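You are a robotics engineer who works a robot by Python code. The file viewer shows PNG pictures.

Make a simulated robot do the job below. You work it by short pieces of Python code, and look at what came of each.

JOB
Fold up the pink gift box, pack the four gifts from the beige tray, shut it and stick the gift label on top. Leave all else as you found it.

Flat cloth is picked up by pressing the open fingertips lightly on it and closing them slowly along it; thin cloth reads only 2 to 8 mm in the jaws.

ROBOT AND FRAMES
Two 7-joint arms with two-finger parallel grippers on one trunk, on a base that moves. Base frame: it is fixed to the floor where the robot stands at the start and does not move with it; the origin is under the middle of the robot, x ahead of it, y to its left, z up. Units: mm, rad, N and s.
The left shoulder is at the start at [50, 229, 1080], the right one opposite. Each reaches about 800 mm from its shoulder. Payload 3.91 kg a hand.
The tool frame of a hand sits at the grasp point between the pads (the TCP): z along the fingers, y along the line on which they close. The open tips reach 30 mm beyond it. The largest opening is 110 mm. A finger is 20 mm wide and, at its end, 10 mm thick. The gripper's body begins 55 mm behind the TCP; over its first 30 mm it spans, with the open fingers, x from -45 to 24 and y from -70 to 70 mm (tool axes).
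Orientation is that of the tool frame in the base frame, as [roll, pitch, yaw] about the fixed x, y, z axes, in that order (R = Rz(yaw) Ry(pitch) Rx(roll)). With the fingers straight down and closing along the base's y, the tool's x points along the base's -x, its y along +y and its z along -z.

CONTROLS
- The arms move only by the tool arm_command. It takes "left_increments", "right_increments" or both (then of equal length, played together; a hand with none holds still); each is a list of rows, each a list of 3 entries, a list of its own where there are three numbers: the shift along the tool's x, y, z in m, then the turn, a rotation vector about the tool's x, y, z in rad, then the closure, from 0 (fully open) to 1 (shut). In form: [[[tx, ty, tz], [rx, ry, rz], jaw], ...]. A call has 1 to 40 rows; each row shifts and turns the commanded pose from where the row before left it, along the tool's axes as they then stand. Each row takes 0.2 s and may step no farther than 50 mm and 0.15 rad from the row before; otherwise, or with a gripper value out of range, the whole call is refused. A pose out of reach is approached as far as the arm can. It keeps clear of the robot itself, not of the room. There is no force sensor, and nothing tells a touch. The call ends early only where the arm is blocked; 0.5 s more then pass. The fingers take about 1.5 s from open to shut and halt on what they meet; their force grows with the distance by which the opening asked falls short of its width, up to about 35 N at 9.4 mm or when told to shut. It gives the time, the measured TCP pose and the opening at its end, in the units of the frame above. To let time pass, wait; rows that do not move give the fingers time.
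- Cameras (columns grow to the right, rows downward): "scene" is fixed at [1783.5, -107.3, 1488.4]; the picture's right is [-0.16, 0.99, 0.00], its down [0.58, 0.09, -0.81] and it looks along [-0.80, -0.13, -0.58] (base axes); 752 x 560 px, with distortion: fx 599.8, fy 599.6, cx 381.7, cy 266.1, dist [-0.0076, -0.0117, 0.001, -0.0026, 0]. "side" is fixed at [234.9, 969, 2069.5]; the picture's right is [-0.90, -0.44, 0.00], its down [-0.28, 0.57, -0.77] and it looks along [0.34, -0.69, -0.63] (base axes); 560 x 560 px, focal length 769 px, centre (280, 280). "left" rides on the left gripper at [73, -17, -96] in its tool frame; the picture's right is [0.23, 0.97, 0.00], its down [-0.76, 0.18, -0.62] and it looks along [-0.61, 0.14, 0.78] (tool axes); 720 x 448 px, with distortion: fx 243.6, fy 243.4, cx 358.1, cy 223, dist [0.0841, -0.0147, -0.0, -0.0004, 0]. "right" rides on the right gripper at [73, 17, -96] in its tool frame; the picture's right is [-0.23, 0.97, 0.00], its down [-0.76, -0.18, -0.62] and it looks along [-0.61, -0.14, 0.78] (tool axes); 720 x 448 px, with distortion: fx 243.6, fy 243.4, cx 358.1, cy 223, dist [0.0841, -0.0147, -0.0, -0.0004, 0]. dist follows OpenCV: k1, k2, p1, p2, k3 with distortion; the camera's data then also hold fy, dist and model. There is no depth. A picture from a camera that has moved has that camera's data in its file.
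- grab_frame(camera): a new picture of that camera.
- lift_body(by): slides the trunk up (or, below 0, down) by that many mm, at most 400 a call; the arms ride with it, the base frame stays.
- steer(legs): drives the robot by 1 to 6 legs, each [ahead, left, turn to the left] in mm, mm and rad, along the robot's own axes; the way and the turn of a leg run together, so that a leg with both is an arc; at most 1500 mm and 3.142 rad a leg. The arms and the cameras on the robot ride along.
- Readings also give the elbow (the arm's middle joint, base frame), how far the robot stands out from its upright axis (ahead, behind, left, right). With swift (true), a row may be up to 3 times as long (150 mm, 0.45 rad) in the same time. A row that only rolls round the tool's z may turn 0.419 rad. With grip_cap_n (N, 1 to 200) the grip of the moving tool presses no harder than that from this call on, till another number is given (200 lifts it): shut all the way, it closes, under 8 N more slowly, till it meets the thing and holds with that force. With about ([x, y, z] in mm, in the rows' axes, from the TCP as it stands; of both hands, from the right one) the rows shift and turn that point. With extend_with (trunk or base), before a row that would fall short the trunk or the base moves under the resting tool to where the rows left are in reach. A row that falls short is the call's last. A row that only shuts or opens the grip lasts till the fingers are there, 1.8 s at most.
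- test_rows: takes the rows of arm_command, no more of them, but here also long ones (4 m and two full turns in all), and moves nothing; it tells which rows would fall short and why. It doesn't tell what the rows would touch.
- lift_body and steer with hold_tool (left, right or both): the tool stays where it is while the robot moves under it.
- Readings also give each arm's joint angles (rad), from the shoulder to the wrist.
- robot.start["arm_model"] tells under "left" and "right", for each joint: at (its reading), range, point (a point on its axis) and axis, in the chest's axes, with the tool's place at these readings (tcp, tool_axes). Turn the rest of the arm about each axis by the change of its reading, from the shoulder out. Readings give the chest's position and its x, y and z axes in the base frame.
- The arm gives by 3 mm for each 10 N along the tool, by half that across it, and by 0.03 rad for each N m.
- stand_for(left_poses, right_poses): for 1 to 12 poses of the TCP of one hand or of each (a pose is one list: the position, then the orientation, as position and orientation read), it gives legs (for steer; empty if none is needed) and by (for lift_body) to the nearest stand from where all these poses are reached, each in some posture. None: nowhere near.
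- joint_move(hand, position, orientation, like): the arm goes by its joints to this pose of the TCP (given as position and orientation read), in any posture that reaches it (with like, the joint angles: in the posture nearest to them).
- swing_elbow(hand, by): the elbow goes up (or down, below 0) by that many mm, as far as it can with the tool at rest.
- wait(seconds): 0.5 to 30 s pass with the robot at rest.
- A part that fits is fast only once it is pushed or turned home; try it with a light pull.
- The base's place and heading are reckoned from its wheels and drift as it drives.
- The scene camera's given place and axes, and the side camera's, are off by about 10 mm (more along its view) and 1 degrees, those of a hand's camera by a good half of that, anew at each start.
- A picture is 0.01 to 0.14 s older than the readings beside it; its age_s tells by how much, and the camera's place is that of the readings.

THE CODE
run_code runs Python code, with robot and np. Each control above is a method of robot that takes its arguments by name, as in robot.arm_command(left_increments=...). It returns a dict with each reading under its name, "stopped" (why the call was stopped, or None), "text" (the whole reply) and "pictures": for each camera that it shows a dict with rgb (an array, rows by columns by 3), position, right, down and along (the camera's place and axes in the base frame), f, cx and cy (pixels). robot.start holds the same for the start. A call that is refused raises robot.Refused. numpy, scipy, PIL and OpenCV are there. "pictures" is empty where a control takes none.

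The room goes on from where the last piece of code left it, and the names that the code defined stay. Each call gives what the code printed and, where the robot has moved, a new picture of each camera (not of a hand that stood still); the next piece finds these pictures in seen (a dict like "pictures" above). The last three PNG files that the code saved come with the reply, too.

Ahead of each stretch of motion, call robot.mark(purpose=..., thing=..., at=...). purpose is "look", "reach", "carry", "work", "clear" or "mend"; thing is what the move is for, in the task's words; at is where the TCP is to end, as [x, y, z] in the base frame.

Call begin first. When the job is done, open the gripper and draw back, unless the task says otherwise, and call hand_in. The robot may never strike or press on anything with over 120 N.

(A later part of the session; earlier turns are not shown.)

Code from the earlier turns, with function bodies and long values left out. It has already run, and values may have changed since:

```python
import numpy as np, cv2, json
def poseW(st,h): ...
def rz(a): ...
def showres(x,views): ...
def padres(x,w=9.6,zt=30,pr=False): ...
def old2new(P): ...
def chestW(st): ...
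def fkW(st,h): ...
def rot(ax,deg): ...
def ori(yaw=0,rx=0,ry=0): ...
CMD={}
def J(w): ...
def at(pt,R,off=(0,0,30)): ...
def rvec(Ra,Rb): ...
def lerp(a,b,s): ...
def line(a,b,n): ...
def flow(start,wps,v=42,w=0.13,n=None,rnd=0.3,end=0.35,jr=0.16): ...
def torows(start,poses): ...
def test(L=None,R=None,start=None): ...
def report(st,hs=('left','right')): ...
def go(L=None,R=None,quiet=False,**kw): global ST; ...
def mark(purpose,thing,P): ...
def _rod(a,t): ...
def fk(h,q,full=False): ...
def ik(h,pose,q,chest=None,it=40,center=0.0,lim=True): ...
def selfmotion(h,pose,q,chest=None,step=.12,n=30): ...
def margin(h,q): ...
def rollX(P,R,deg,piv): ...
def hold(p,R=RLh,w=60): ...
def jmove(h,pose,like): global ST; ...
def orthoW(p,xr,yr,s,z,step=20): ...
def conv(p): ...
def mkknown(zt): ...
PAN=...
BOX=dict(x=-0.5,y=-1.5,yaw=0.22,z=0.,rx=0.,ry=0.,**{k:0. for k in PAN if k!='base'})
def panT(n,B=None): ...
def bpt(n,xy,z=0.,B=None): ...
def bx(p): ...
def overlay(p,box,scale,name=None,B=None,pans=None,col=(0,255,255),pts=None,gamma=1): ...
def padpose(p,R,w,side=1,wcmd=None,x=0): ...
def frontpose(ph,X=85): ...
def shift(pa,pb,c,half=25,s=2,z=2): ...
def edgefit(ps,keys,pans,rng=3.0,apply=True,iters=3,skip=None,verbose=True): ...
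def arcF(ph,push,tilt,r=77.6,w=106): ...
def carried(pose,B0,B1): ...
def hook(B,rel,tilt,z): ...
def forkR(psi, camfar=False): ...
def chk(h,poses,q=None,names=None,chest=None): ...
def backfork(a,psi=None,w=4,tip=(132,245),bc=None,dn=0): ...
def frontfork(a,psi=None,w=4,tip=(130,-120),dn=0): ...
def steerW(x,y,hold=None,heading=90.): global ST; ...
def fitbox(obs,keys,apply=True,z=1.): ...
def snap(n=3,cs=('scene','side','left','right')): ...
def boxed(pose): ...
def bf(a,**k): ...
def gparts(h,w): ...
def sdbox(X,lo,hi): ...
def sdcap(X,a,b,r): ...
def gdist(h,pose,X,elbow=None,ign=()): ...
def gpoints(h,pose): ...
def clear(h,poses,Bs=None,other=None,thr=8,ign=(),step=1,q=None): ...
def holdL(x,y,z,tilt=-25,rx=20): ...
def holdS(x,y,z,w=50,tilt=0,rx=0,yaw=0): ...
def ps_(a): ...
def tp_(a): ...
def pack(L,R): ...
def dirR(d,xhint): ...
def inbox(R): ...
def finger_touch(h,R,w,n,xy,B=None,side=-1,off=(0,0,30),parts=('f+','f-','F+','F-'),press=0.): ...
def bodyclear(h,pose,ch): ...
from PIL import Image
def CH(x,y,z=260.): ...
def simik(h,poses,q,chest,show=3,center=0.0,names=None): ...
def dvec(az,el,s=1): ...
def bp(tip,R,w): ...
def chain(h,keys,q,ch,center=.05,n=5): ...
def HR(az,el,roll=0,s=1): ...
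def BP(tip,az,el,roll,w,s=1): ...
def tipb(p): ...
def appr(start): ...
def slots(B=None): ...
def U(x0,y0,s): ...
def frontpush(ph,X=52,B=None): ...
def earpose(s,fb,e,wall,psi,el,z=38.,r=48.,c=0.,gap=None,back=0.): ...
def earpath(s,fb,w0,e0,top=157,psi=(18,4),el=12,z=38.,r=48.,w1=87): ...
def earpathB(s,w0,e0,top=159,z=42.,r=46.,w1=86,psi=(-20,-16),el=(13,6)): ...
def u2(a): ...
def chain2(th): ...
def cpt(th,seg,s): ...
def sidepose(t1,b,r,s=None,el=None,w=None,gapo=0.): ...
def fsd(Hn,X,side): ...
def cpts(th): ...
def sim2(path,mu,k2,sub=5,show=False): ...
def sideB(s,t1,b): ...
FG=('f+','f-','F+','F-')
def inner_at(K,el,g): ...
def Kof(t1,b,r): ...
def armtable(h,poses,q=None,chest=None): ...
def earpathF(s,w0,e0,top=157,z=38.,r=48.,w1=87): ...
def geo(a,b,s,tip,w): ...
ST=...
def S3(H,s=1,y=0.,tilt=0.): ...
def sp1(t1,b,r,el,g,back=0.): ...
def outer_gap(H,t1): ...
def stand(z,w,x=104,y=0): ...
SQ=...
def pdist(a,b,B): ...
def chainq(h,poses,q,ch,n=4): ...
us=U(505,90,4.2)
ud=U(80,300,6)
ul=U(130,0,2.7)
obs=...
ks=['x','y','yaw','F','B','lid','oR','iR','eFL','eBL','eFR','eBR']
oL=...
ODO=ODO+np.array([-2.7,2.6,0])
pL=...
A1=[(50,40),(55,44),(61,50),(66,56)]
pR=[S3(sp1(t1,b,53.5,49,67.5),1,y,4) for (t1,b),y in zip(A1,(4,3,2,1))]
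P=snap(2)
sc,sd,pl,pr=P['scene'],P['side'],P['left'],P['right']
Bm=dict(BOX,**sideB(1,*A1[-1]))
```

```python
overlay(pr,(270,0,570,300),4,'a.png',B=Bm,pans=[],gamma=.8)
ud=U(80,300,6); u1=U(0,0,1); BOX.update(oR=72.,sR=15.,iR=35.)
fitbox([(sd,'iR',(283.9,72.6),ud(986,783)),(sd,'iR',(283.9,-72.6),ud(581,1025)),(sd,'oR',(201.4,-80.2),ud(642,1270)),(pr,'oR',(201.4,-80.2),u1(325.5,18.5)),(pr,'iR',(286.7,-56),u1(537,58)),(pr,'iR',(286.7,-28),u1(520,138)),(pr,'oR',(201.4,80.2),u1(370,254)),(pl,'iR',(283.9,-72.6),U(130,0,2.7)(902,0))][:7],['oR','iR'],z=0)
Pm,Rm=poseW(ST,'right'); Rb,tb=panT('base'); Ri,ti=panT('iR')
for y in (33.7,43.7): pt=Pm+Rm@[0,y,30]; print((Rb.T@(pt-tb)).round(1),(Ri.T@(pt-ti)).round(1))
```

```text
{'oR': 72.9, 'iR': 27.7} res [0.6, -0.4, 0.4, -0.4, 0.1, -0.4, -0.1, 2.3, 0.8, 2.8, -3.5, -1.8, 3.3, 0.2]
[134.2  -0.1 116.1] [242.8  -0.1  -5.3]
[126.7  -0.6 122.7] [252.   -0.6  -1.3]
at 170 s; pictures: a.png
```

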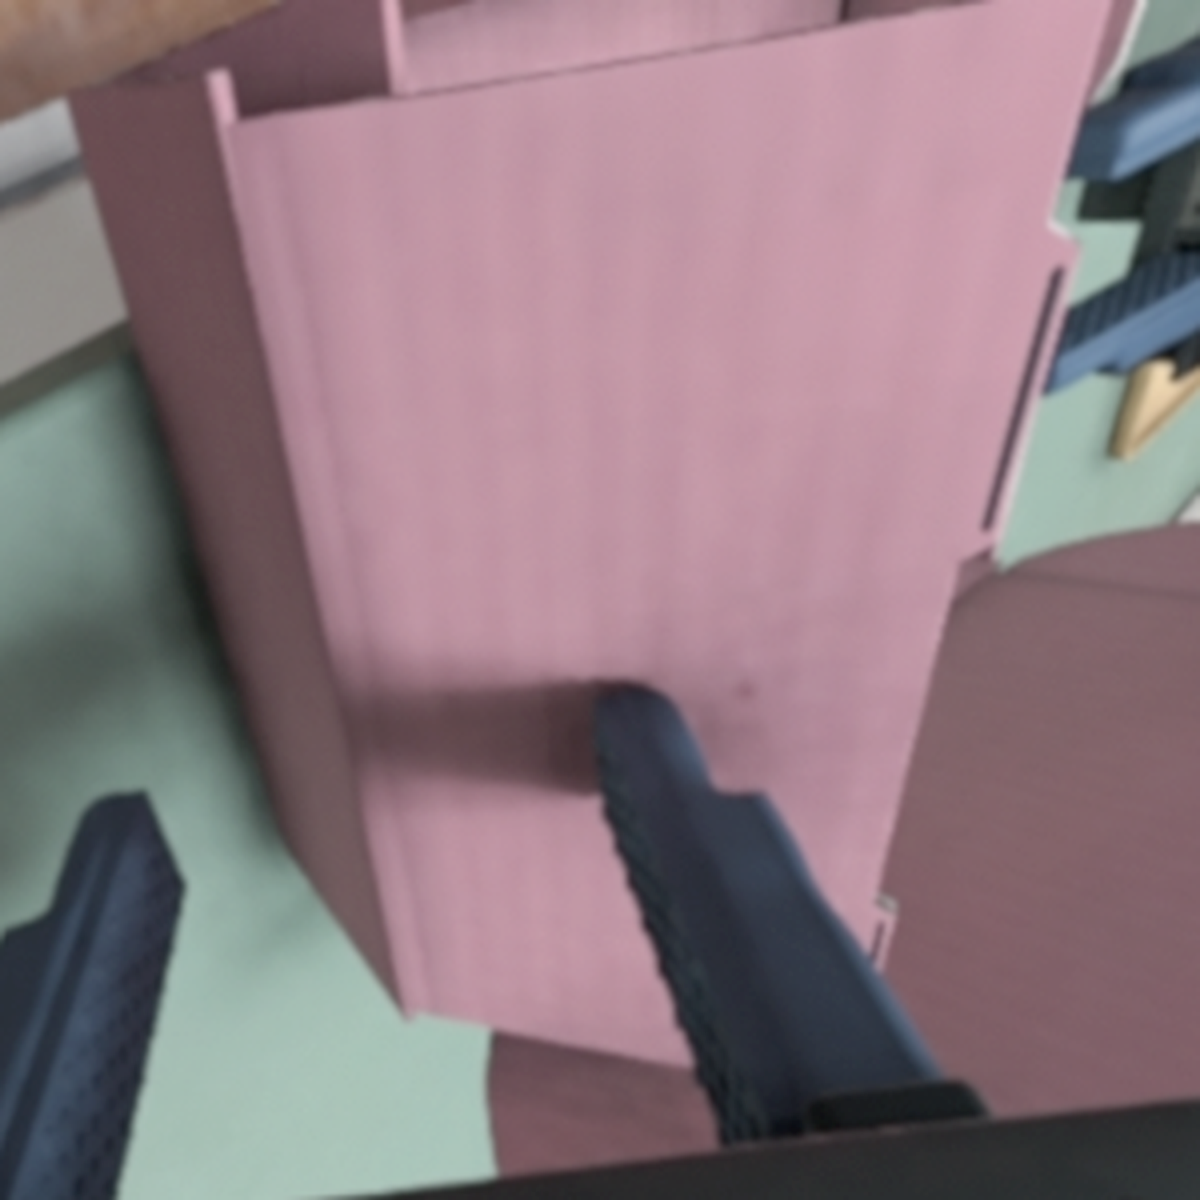

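```python
def sp2(t1,b,rp,el,g): return sp1(t1,b,rp+(9 if t1+b<90+el else 0),el,g)
A2=[(76,44,36.5,49,67.5),(80,45,36.5,49.5,66),(84,47,36.5,50,63),(87,51,36.5,51,60),(89,60,37,53,57),(90,72,37.5,55,55),(90,84,38,58,53.5),(90,96,38,62,51),(90,108,38.5,67,47.5)]
H2=[sp2(*a) for a in A2]
print([(H.round().tolist(),outer_gap(H,a[0])) for H,a in zip(H2,A2)])
pR=[S3(H,1,0,t) for H,t in zip(H2,np.linspace(4,7,9))]
pL=[stand(z,w,89,0) for z,w in((72.5,32.5),(70.5,28.5),(69.2,25),(68.7,25))]
clear('right',pR,Bs=[dict(sideB(1,*a[:2]),F=89,B=89) for a in A2],thr=8,ign={k:FG for k in('oR','iR','sR','eFR','eBR')})
test(pL,pR)
go(pL,pR)
BOX.update(F=88.5,B=88.5)
P=snap(2); sc,sd,pl,pr=P['scene'],P['side'],P['left'],P['right']
Bm=dict(BOX,**sideB(1,90,108))
overlay(pl,(130,0,640,300),2.7,'a.png',B=Bm,pans=['F','eFL','base','B','eBL','iR'],gamma=.7)
overlay(pr,(230,0,570,320),3.5,'b.png',B=Bm,pans=['oR','iR','F'],gamma=.8)
```

```text
[([150.0, 94.0, 49.0, 68.0], (np.float64(33.8), 83)), ([141.0, 94.0, 50.0, 66.0], (np.float64(29.6), 79)), ([130.0, 93.0, 50.0, 63.0], (np.float64(23.5), 76)), ([121.0, 91.0, 51.0, 60.0], (np.float64(17.3), 73)), ([112.0, 87.0, 53.0, 57.0], (np.float64(10.3), 70)), ([105.0, 80.0, 55.0, 55.0], (np.float64(4.8), 64)), ([103.0, 74.0, 58.0, 54.0], (np.float64(2.2), 60)), ([102.0, 67.0, 62.0, 51.0], (np.float64(1.2), 56)), ([102.0, 62.0, 67.0, 48.0], (np.float64(0.4), 52))]
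right clearance: ok | q [1.0, 1.15, -0.91, 2.2, 1.56, -1.4, 1.04] [ 545. -513.  196.]
TEST 9 rows: every row is in reach
NOTE [] {"left joints allow a turn about the tool's z of": [1.745, -5.585], "right joints allow a turn about the tool's z of": [1.92, -4.014]}
left tcp [  15.3 -278.2   80.8] err [ 2.  -0.5  6.7] fk-err [ 2.4 -1.1  5.6] rot [ 0.2 -0.6 -0.3] w 23.4 q [0.92, 0.82, -1.24, 1.82, -0.62, 0.7, -1.48] elb [-404. -456.  130.]
right tcp [ 244.7 -302.    90.8] err [0.7 0.1 1. ] fk-err [ 2.3 -0.5  1.7] rot [ 0.1 -0.3 -0.2] w 45.3 q [1.0, 1.15, -0.9, 2.2, 1.56, -1.41, 1.04] elb [ 544. -514.  195.]
t 172.7 chest [  40.3 -690.9  262.1] stopped None
at 173 s; pictures: scene, right, left, side, a.png, b.png
```

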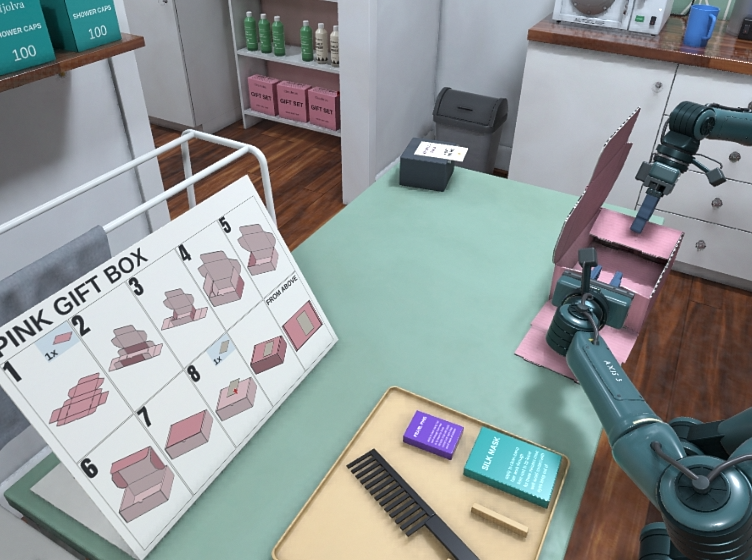

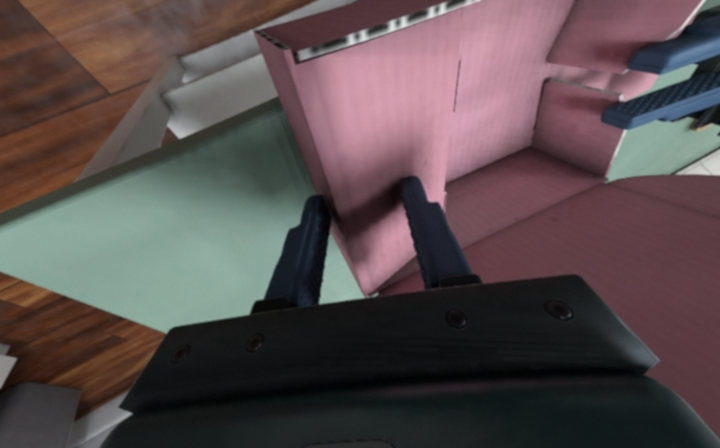

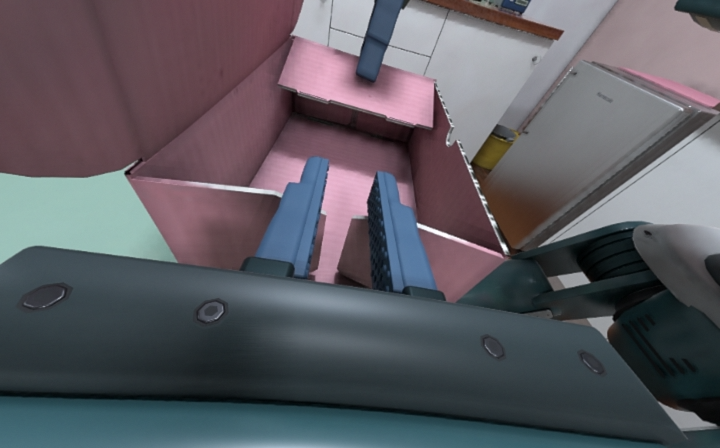

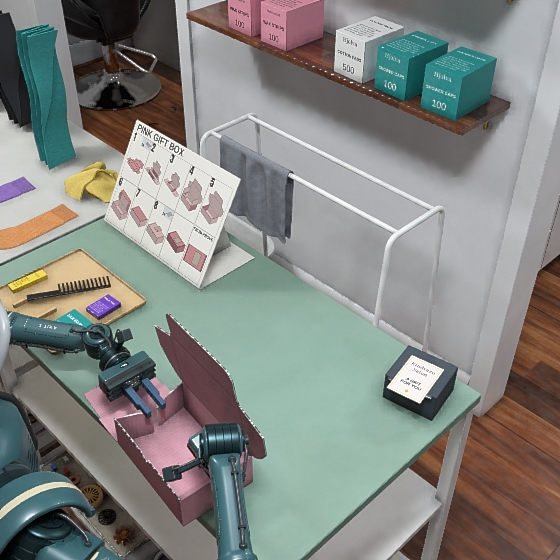

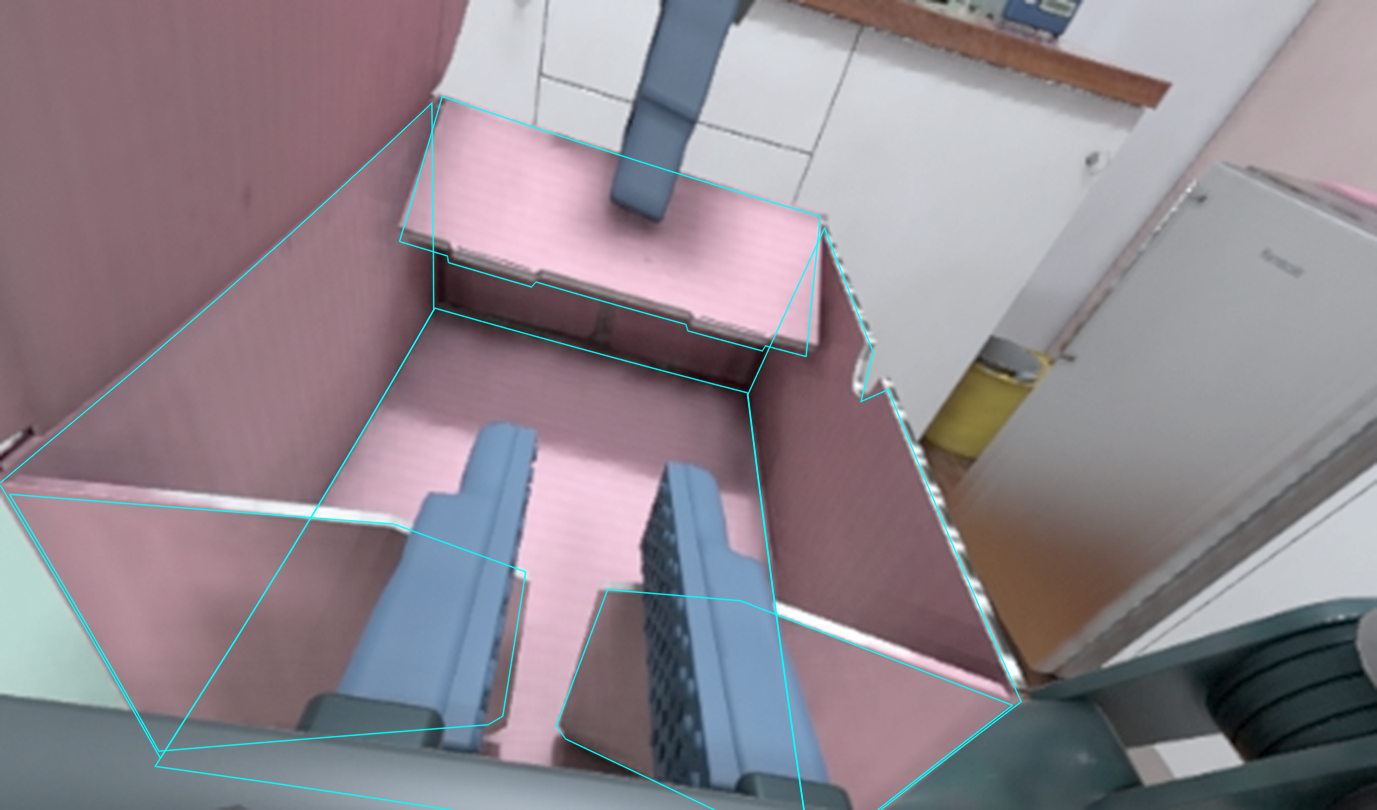

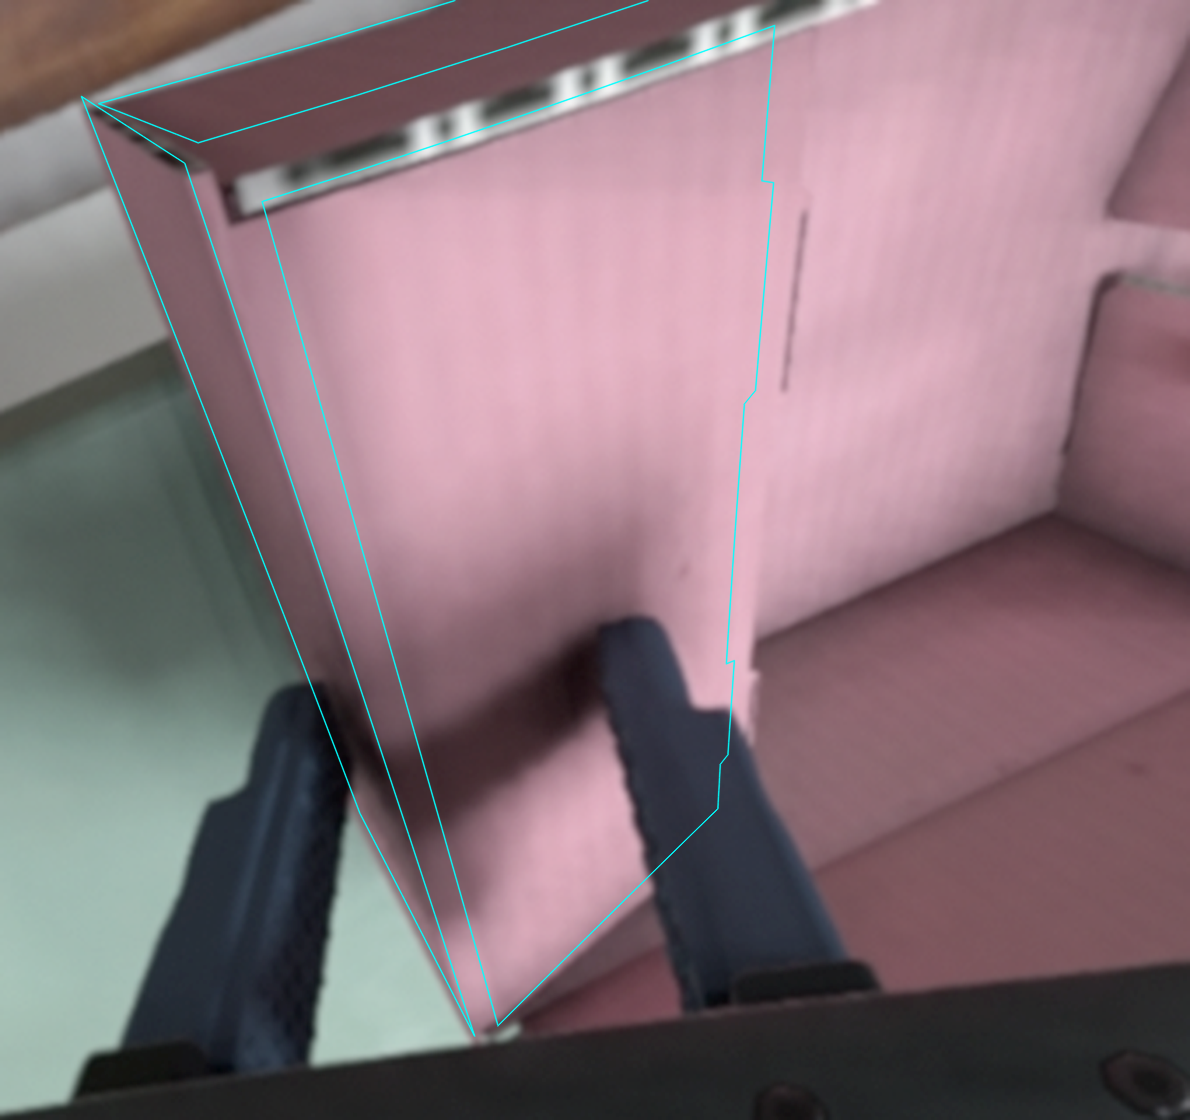

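```python
import inspect
print(BOX)
report(ST)
```

```text
{'x': 131.5, 'y': -288.0, 'yaw': -5.470090527355782, 'z': -0.3, 'rx': 0, 'ry': 0, 'F': 88.5, 'B': 88.5, 'lid': 9.25968658522481, 'tuck': 1.2608617907524948, 'oR': 72.90279825595746, 'sR': 15.0, 'iR': 27.661342310748434, 'eFR': 88.2009566061743, 'eBR': 89.00843830213499, 'dR': 1.2068975631350245, 'oL': 0.0, 'sL': 0.0, 'iL': 0.0, 'eFL': 106.0, 'eBL': 106.0, 'dL': 0.3913229490567691}
left tcp [  15.3 -278.2   80.8] err [ 2.  -0.5  6.7] fk-err [ 2.4 -1.1  5.6] rot [ 0.2 -0.6 -0.3] w 23.4 q [0.92, 0.82, -1.24, 1.82, -0.62, 0.7, -1.48] elb [-404. -456.  130.]
right tcp [ 244.7 -302.    90.8] err [0.7 0.1 1. ] fk-err [ 2.3 -0.5  1.7] rot [ 0.1 -0.3 -0.2] w 45.3 q [1.0, 1.15, -0.9, 2.2, 1.56, -1.41, 1.04] elb [ 544. -514.  195.]
t 172.7 chest [  40.3 -690.9  262.1] stopped None
at 173 s; pictures: none, as the robot has not moved
```

```python
print({k:v for k,v in PAN.items()})
p=snap(3)
Image.fromarray(p['scene']['rgb']).resize((1504,1120),Image.LANCZOS).save('a.png')
Image.fromarray(p['side']['rgb']).resize((1120,1120),Image.LANCZOS).save('b.png')
Image.fromarray(np.vstack([p['left']['rgb'],p['right']['rgb']])).resize((1080,1344),Image.LANCZOS).save('c.png')
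```

```text
{'base': (None, None, None, [(-122.0, -79.0), (122.0, -79.0), (122.0, 79.0), (-122.0, 79.0)]), 'F': ('base', (0, -79.0), (-1, 0), [(-120, -79.0), (-120, -156.6), (-11.4, -156.6), (0, -146), (11.4, -156.6), (120, -156.6), (120, -79.0)]), 'B': ('base', (0, 79.0), (1, 0), [(-120, 79.0), (-120, 157.0), (120, 157.0), (120, 79.0)]), 'lid': ('B', (0, 157.0), (1, 0), [(-110.5, 157.0), (-110.5, 309.0), (110.5, 309.0), (110.5, 157.0)]), 'tuck': ('lid', (0, 309.0), (1, 0), [(-108, 309.0), (-106, 368), (-92, 382), (92, 382), (106, 368), (108, 309.0)]), 'oR': ('base', (122.0, 0), (0, -1), [(122.0, -80.2), (201.4, -80.2), (201.4, 80.2), (122.0, 80.2)]), 'sR': ('oR', (200.0, 0), (0, -1), [(200.0, -76.5), (206.5, -76.5), (206.5, 76.5), (200.0, 76.5)]), 'iR': ('sR', (206.5, 0), (0, -1), [(206.5, -76.5), (283.9, -72.6), (283.9, -57), (286.7, -56), (286.7, -28), (283.9, -27), (283.9, 27), (286.7, 28), (286.7, 56), (283.9, 57), (283.9, 72.6), (206.5, 76.5)]), 'eFR': ('F', (119.5, 0), (0, -1), [(119.5, -81.3), (191, -81.3), (194.5, -85), (194.5, -138.9), (170, -151), (119.5, -154.7)]), 'eBR': ('B', (119.5, 0), (0, -1), [(119.5, 81.3), (191, 81.3), (194.5, 85), (194.5, 138.9), (170, 151), (119.5, 154.7)]), 'dR': ('lid', (110.5, 0), (0, -1), [(110.5, 158.5), (125, 161), (140, 170), (155, 186), (170, 211), (180.5, 240), (180.5, 279.9), (110.5, 303)]), 'oL': ('base', (-122.0, 0), (0, 1), [(-122.0, -80.2), (-201.4, -80.2), (-201.4, 80.2), (-122.0, 80.2)]), 'sL': ('oL', (-200.0, 0), (0, 1), [(-200.0, -76.5), (-206.5, -76.5), (-206.5, 76.5), (-200.0, 76.5)]), 'iL': ('sL', (-206.5, 0), (0, 1), [(-206.5, -76.5), (-283.9, -72.6), (-283.9, -57), (-286.7, -56), (-286.7, -28), (-283.9, -27), (-283.9, 27), (-286.7, 28), (-286.7, 56), (-283.9, 57), (-283.9, 72.6), (-206.5, 76.5)]), 'eFL': ('F',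 (-119.5, 0), (0, 1), [(-119.5, -81.3), (-191, -81.3), (-194.5, -85), (-194.5, -138.9), (-170, -151), (-119.5, -154.7)]), 'eBL': ('B', (-119.5, 0), (0, 1), [(-119.5, 81.3), (-191, 81.3), (-194.5, 85), (-194.5, 138.9), (-170, 151), (-119.5, 154.7)]), 'dL': ('lid', (-110.5, 0), (0, 1), [(-110.5, 158.5), (-125, 161), (-140, 170), (-155, 186), (-170, 211), (-180.5, 240), (-180.5, 279.9), (-110.5, 303)])}
at 173 s; pictures: a.png, b.png, c.png
```

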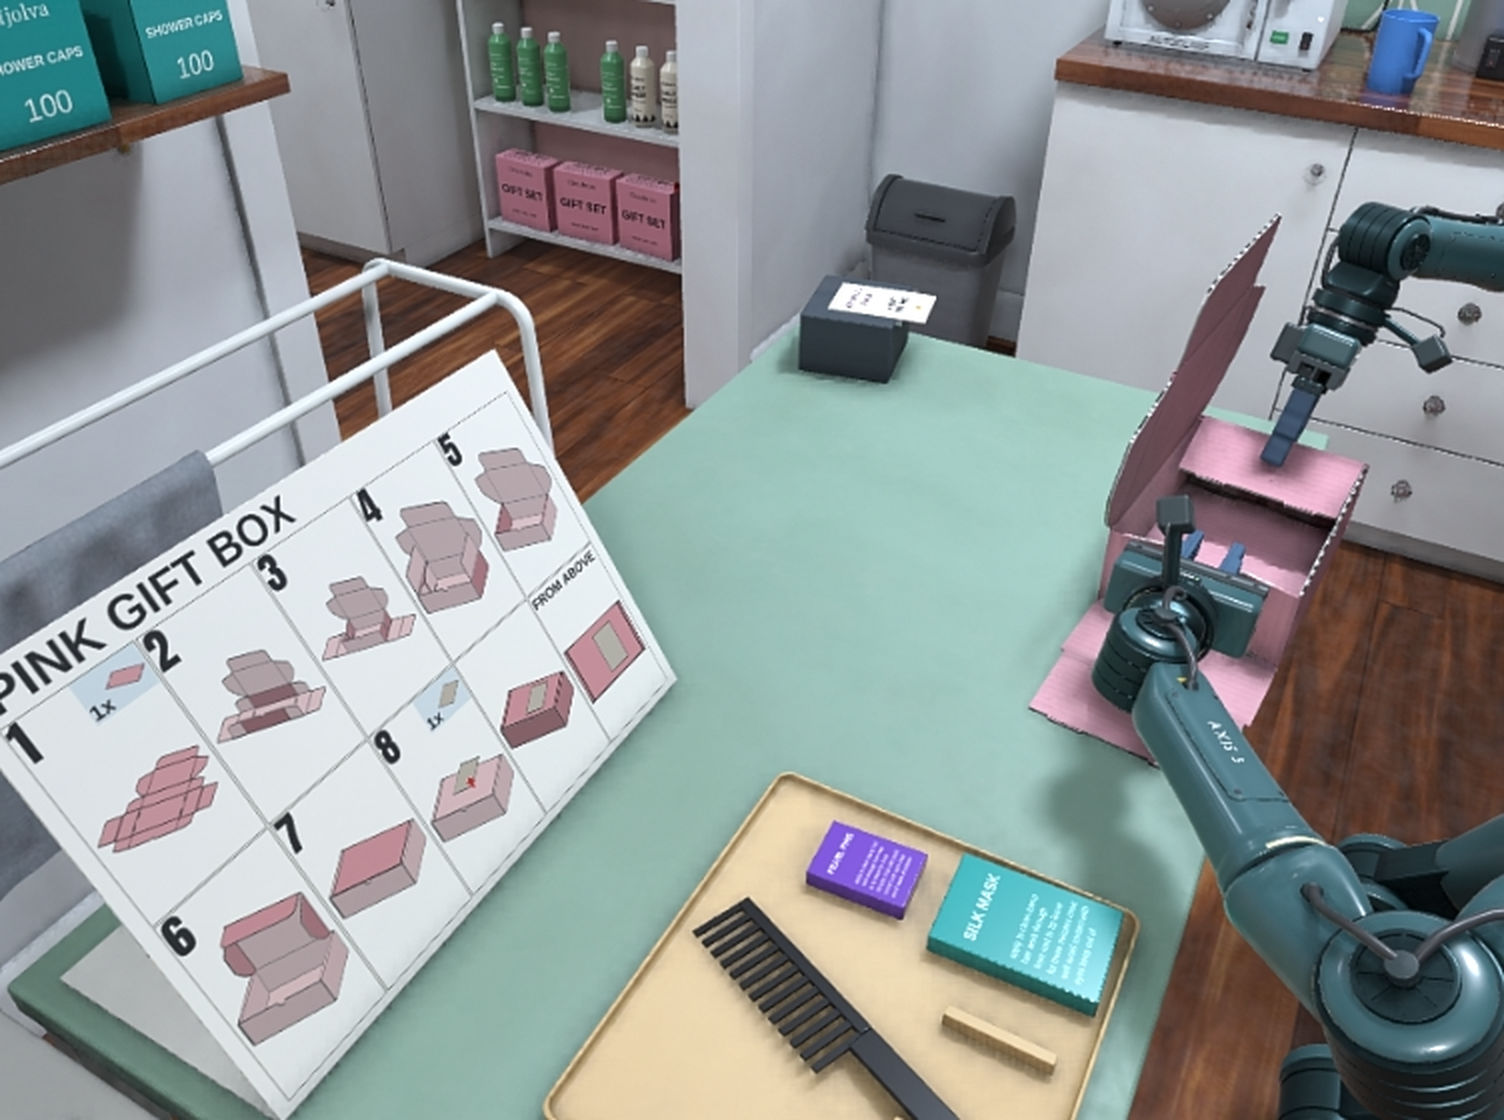

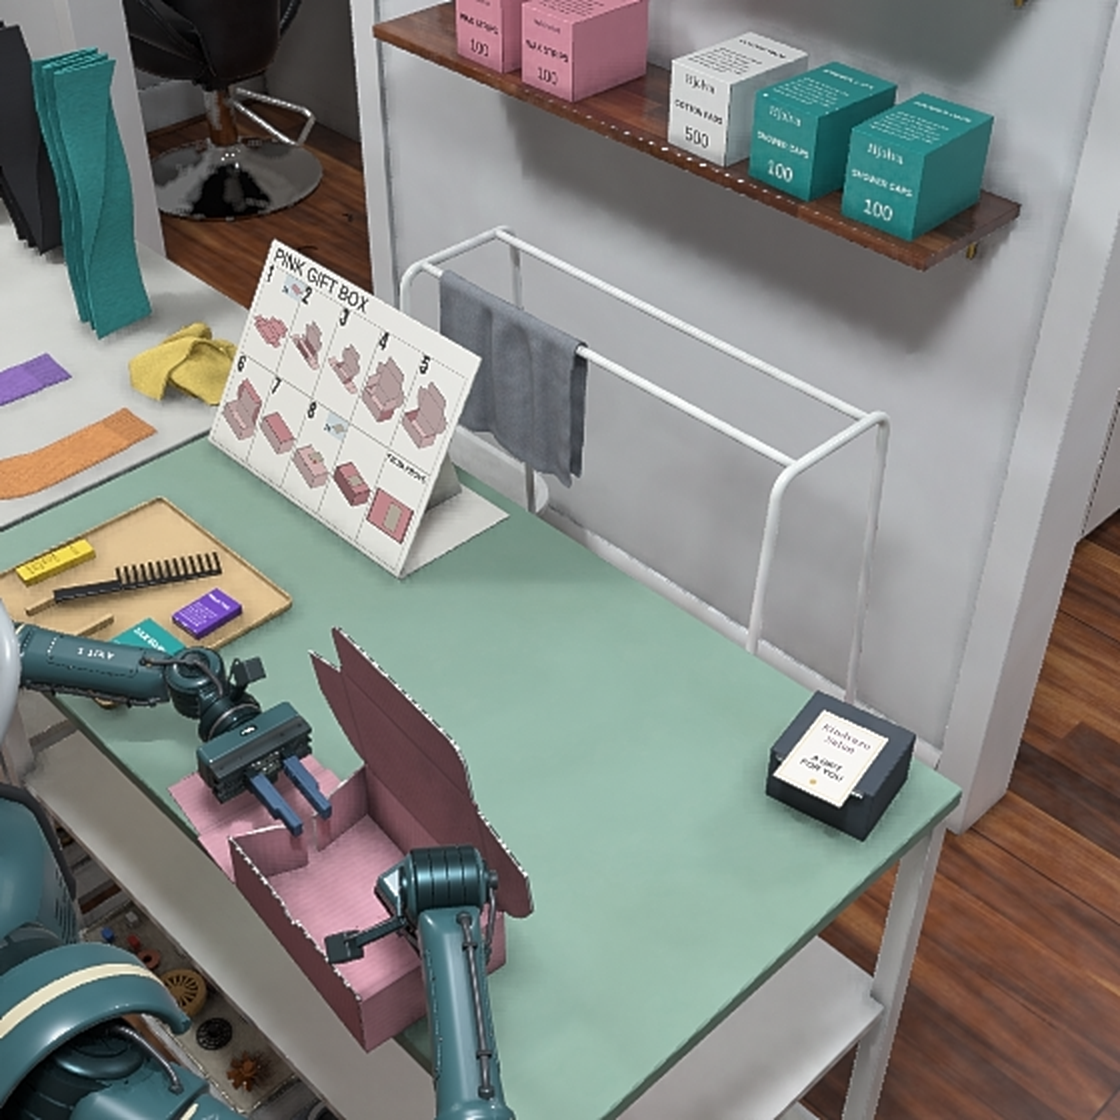

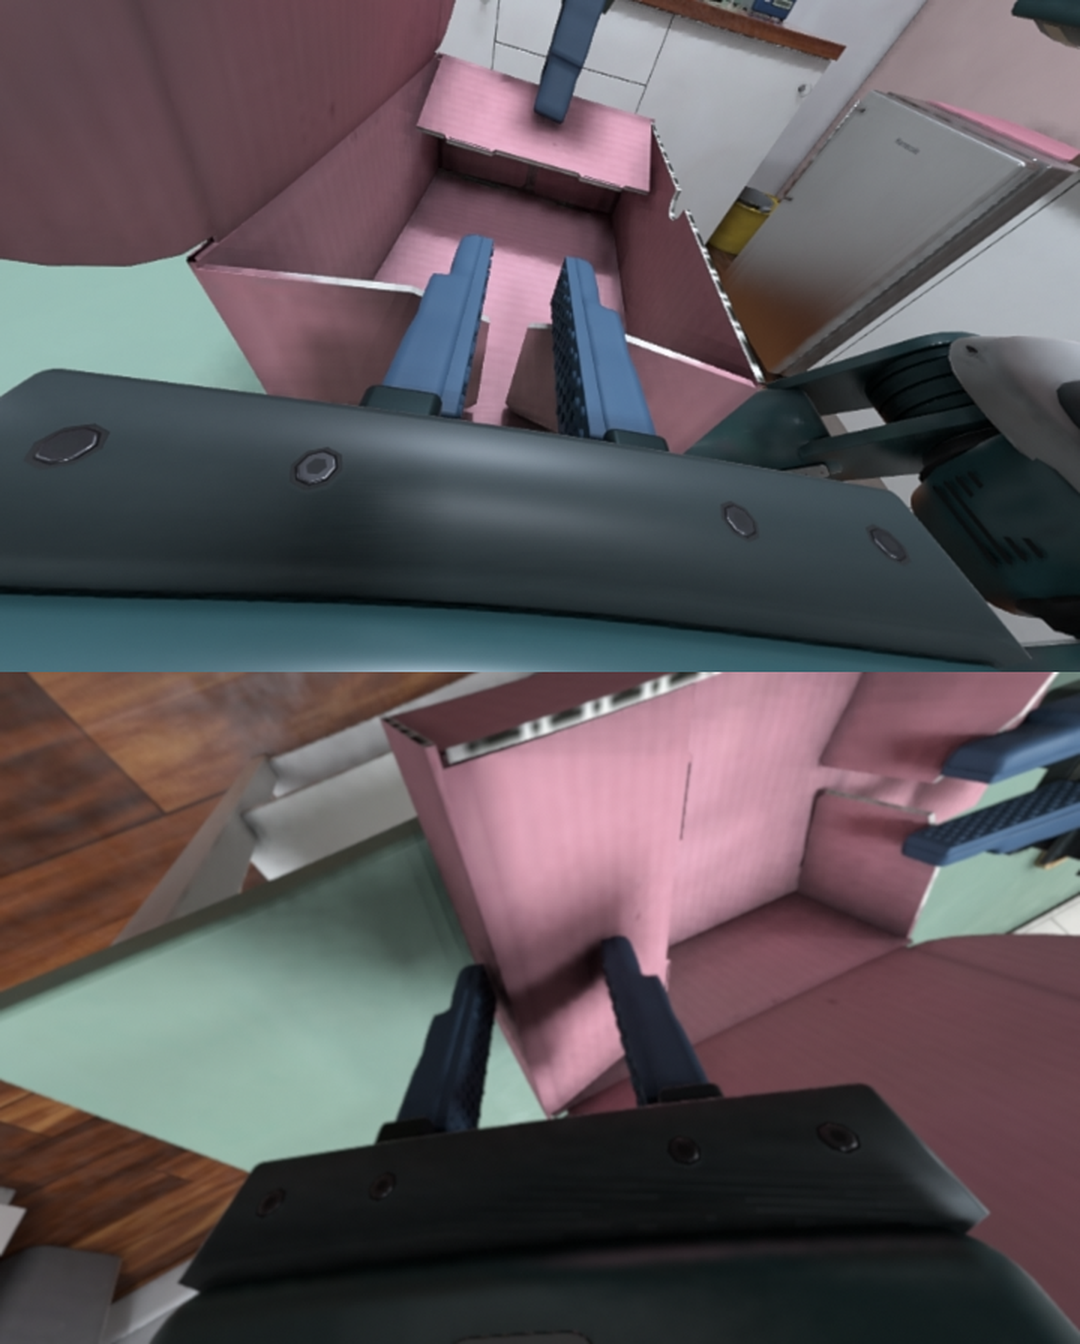

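```python
BOX.update(sideB(1,90,107))
Hs=[sp2(90,108,38.5,67,47.5),sp2(90,120,38.5,72,42.5), sp2(90,140,42,82,35.5), sp2(90,155,50,87,29.6), np.array([112.2,22,89.5,21]), np.array([117.4,20,90,11.5]),np.array([119.3,20,90,2.4])]
bs=[108,120,140,155,167,176,180]
for H in Hs: print(np.round(H,1),outer_gap(H,90))
ps=[S3(H,1,0,7) for H in Hs]
clear('right',ps,[sideB(1,90,b) for b in bs],other=[CMD['left']],thr=6)
rows=[]
for a,b in zip(ps[:-1],ps[1:]): rows+=line(a,b,2)
test(R=rows)
```

```text
[101.6  61.7  67.   47.5] (np.float64(0.4), 52)
[102.7  56.4  72.   42.5] (np.float64(-0.2), 50)
[105.6  46.3  82.   35.5] (np.float64(0.1), 44)
[108.3  33.8  87.   29.6] (np.float64(-0.0), 33)
[112.2  22.   89.5  21. ] (np.float64(-0.4), 22)
[117.4  20.   90.   11.5] (np.float64(0.1), 20)
[119.3  20.   90.    2.4] (np.float64(-2.6), 20)
right clearance: 0: oR/f-:1 iR/f+:1 eFR/f-:1 eBR/f-:2; 1: oR/f-:0 iR/f+:1 eFR/f-:0 eBR/f-:1; 2: oR/f-:0 sR/F-:5 iR/f+:-0 eFR/f-:1 eBR/f-:1; 3: oR/f-:0 sR/F-:2 iR/f+:1 eFR/f-:0 eBR/f-:1; 4: oR/f-:-0 sR/F-:0 iR/f+:-0 eFR/f-:-0 eBR/f-:1; 5: oR/F-:0 sR/F-:0 iR/f+:-1 eFR/f-:0 eBR/f-:1; 6: oR/F-:-3 sR/F+:-4 iR/F+:-4 eFR/f-:-2 eBR/f-:-1 | q [1.09, 0.94, -1.11, 2.19, 1.27, -1.74, 1.23] [ 509. -462.  180.]
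TEST 12 rows: every row is in reach
at 173 s; pictures: scene, side
```

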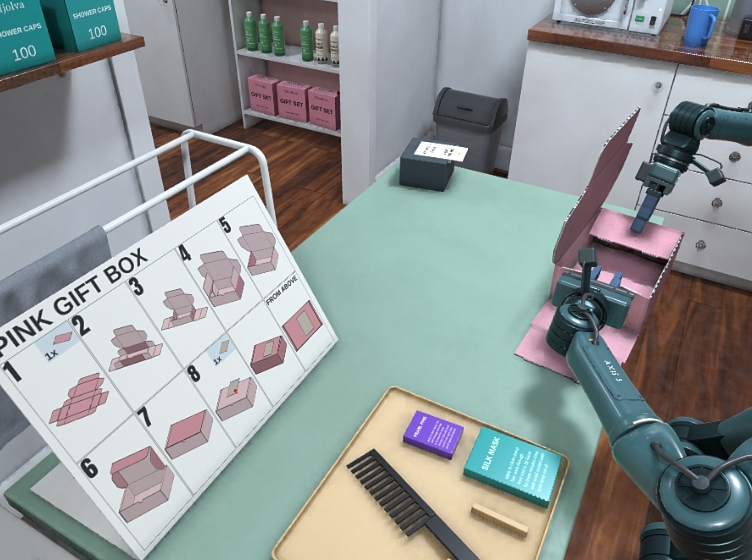

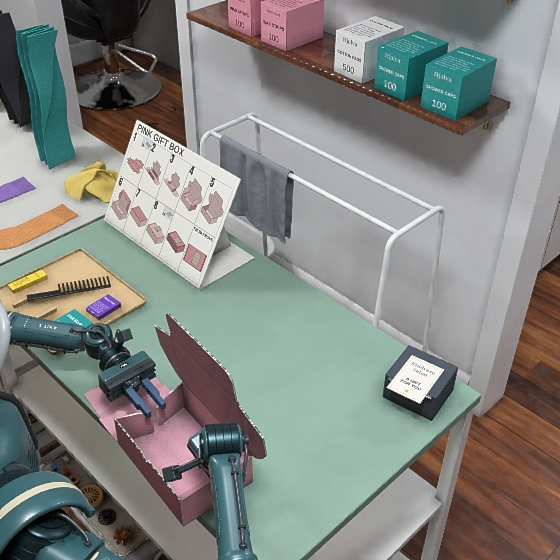

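```python
mark('work','right inner wall of the pink gift box',ps[3][0])
rows=line(ps[0],ps[1],2)+line(ps[1],ps[2],3)+line(ps[2],ps[3],3)
go(R=rows); report(ST,['left'])
BOX.update(sideB(1,90,155))
p=snap(3)
a=overlay(p['left'],(220,0,500,200),4,pans=['iR','oR','sR','F','B','base'],pts=slots(),gamma=.8)
b=overlay(p['right'],(150,0,600,330),2.5,pans=['iR','oR','sR','F','B','base'],pts=slots(),gamma=.8)
Image.fromarray(a).save('a.png'); Image.fromarray(b).save('b.png')
```

```text
NOTE [] {"right joints allow a turn about the tool's z of": [1.745, -4.189]}
right tcp [ 242.1 -303.6   65. ] err [ 1.6 -1.4  0.8] fk-err [ 1.2 -0.4  2.3] rot [ 0.1 -0.1 -0.2] w 28.5 q [1.11, 0.94, -1.06, 2.19, 1.32, -1.74, 1.24] elb [ 507. -458.  180.]
t 174.8 chest [  40.1 -690.8  262. ] stopped None
left tcp [  15.1 -278.1   80.8] err [ 1.7 -0.3  6.7] fk-err [ 1.8 -0.2  5.8] rot [ 0.2 -0.6 -0.3] w 23.5 q [0.92, 0.82, -1.24, 1.82, -0.62, 0.7, -1.48] elb [-404. -456.  130.]
t 174.8 chest [  40.1 -690.8  262. ] stopped None
at 175 s; pictures: scene, right, side, a.png, b.png
```

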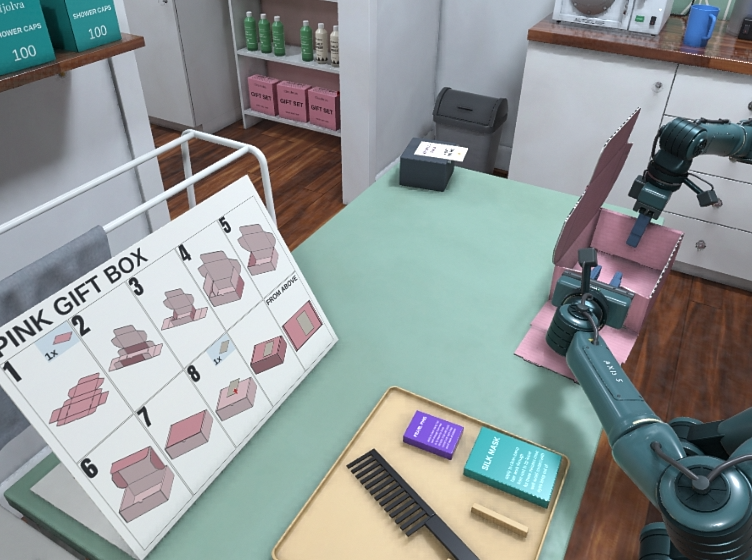

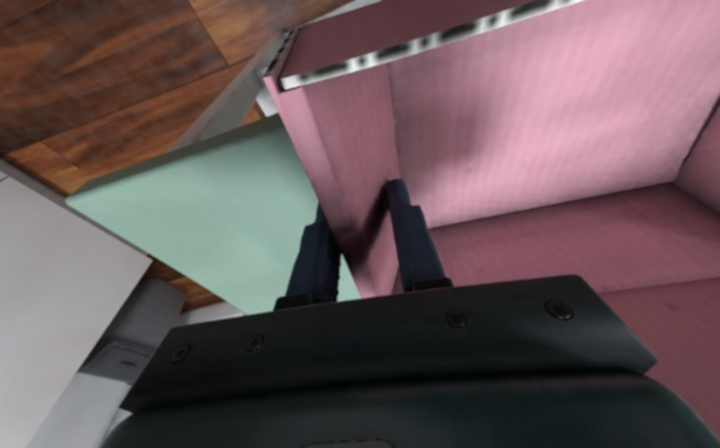

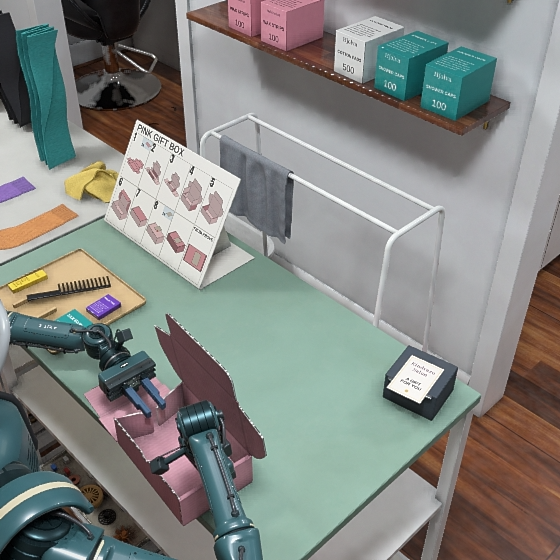

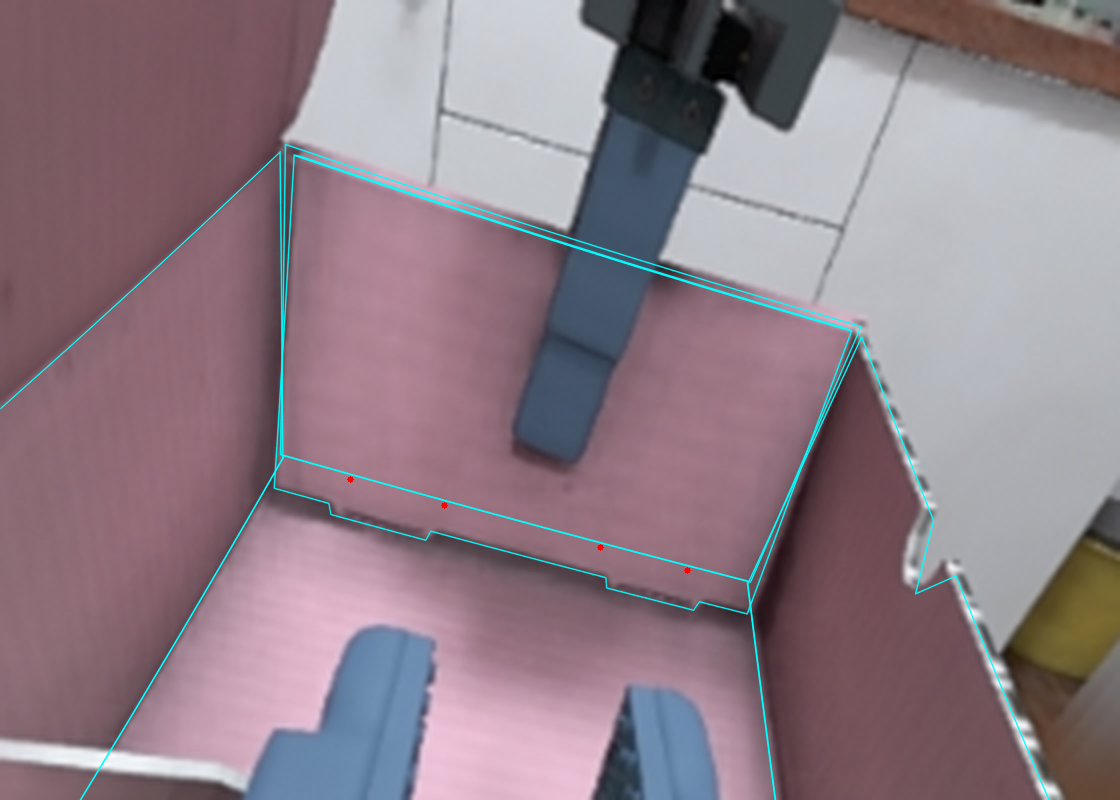

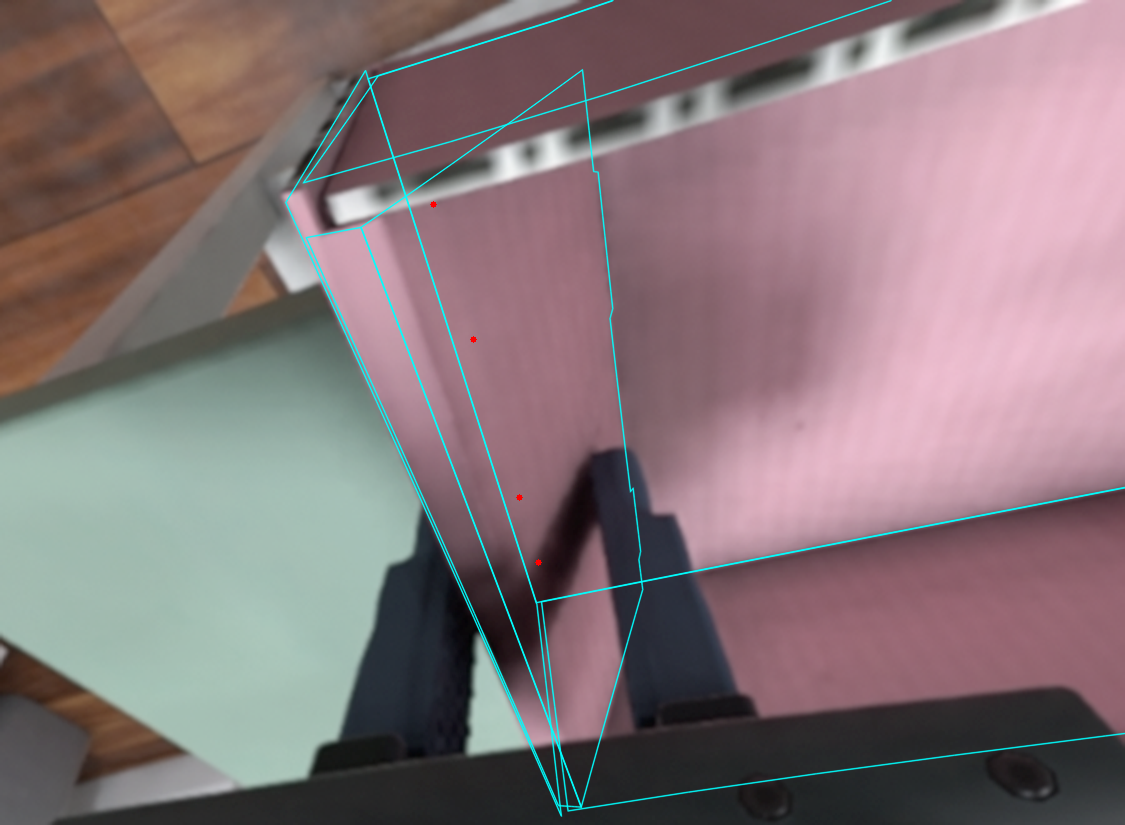

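```python
mark('work','right inner wall of the pink gift box',ps[6][0])
rows=line(ps[3],ps[4],2)+line(ps[4],ps[5],2)
fin=S3(np.array([119.3,20,90,2.4]),1,0,7); 
rows+=line(ps[5],fin,2)+[fin]
st=go(R=rows); report(ST,['left']); print(st['text'])
BOX.update(sideB(1,90,180))
p=snap(3)
a=overlay(p['left'],(220,0,500,200),4,pans=[],pts=slots(),gamma=.7)
b=overlay(p['right'],(150,0,600,330),2.5,pans=[],pts=slots(),gamma=.7)
Image.fromarray(a).save('a.png'); Image.fromarray(b).save('b.png')
```

```text
NOTE [] {"right joints allow a turn about the tool's z of": [1.745, -4.189]}
right tcp [ 243.3 -303.5   64. ] err [-6.6 -0.5 13.5] fk-err [-5.9 -0.4 13.8] rot [ 1.   1.7 -0.3] w 21.6 q [1.1, 0.95, -1.07, 2.2, 1.29, -1.74, 1.24] elb [ 510. -461.  181.]
t 176.3 chest [  38.1 -692.7  262.2] stopped None
left tcp [  14.  -278.9   78.4] err [ 0.6 -1.1  4.3] fk-err [ 0.3 -1.   4.7] rot [ 0.2 -0.6  0.3] w 23.6 q [0.92, 0.82, -1.24, 1.82, -0.62, 0.69, -1.48] elb [-404. -456.  130.]
t 176.3 chest [  38.1 -692.7  262.2] stopped None
time: 176.3
left_position: [935.0, 140.3, 899.1]
left_orientation: [-3.11, -1.424, 2.722]
left_grip_width: 23.6
left_joint angles: [0.92, 0.819, -1.241, 1.82, -0.625, 0.691, -1.477]
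left_elbow: [1388.0, 171.5, 951.0]
right_position: [726.3, 238.5, 884.7]
right_orientation: [3.111, 0.136, 1.134]
right_grip_width: 21.6
right_joint angles: [1.101, 0.946, -1.072, 2.197, 1.293, -1.74, 1.243]
right_elbow: [526.0, 473.9, 1001.7]
right joints allow a turn about the tool's z of: [1.745, -4.189]
trunk travel left (down, up): [-302.0, 201.0]
robot x, y, heading: [1042.4, 537.0, -1.898]
stands out: [473.0, 295.0, 512.0, 536.0]
chest position: [1047.4, 539.3, 1082.9]
chest axes: [[-0.3249, -0.9458, 0.003], [0.9458, -0.3249, -0.0018], [0.0027, 0.0023, 1.0]]
at 176 s; pictures: scene, right, side, a.png, b.png
```

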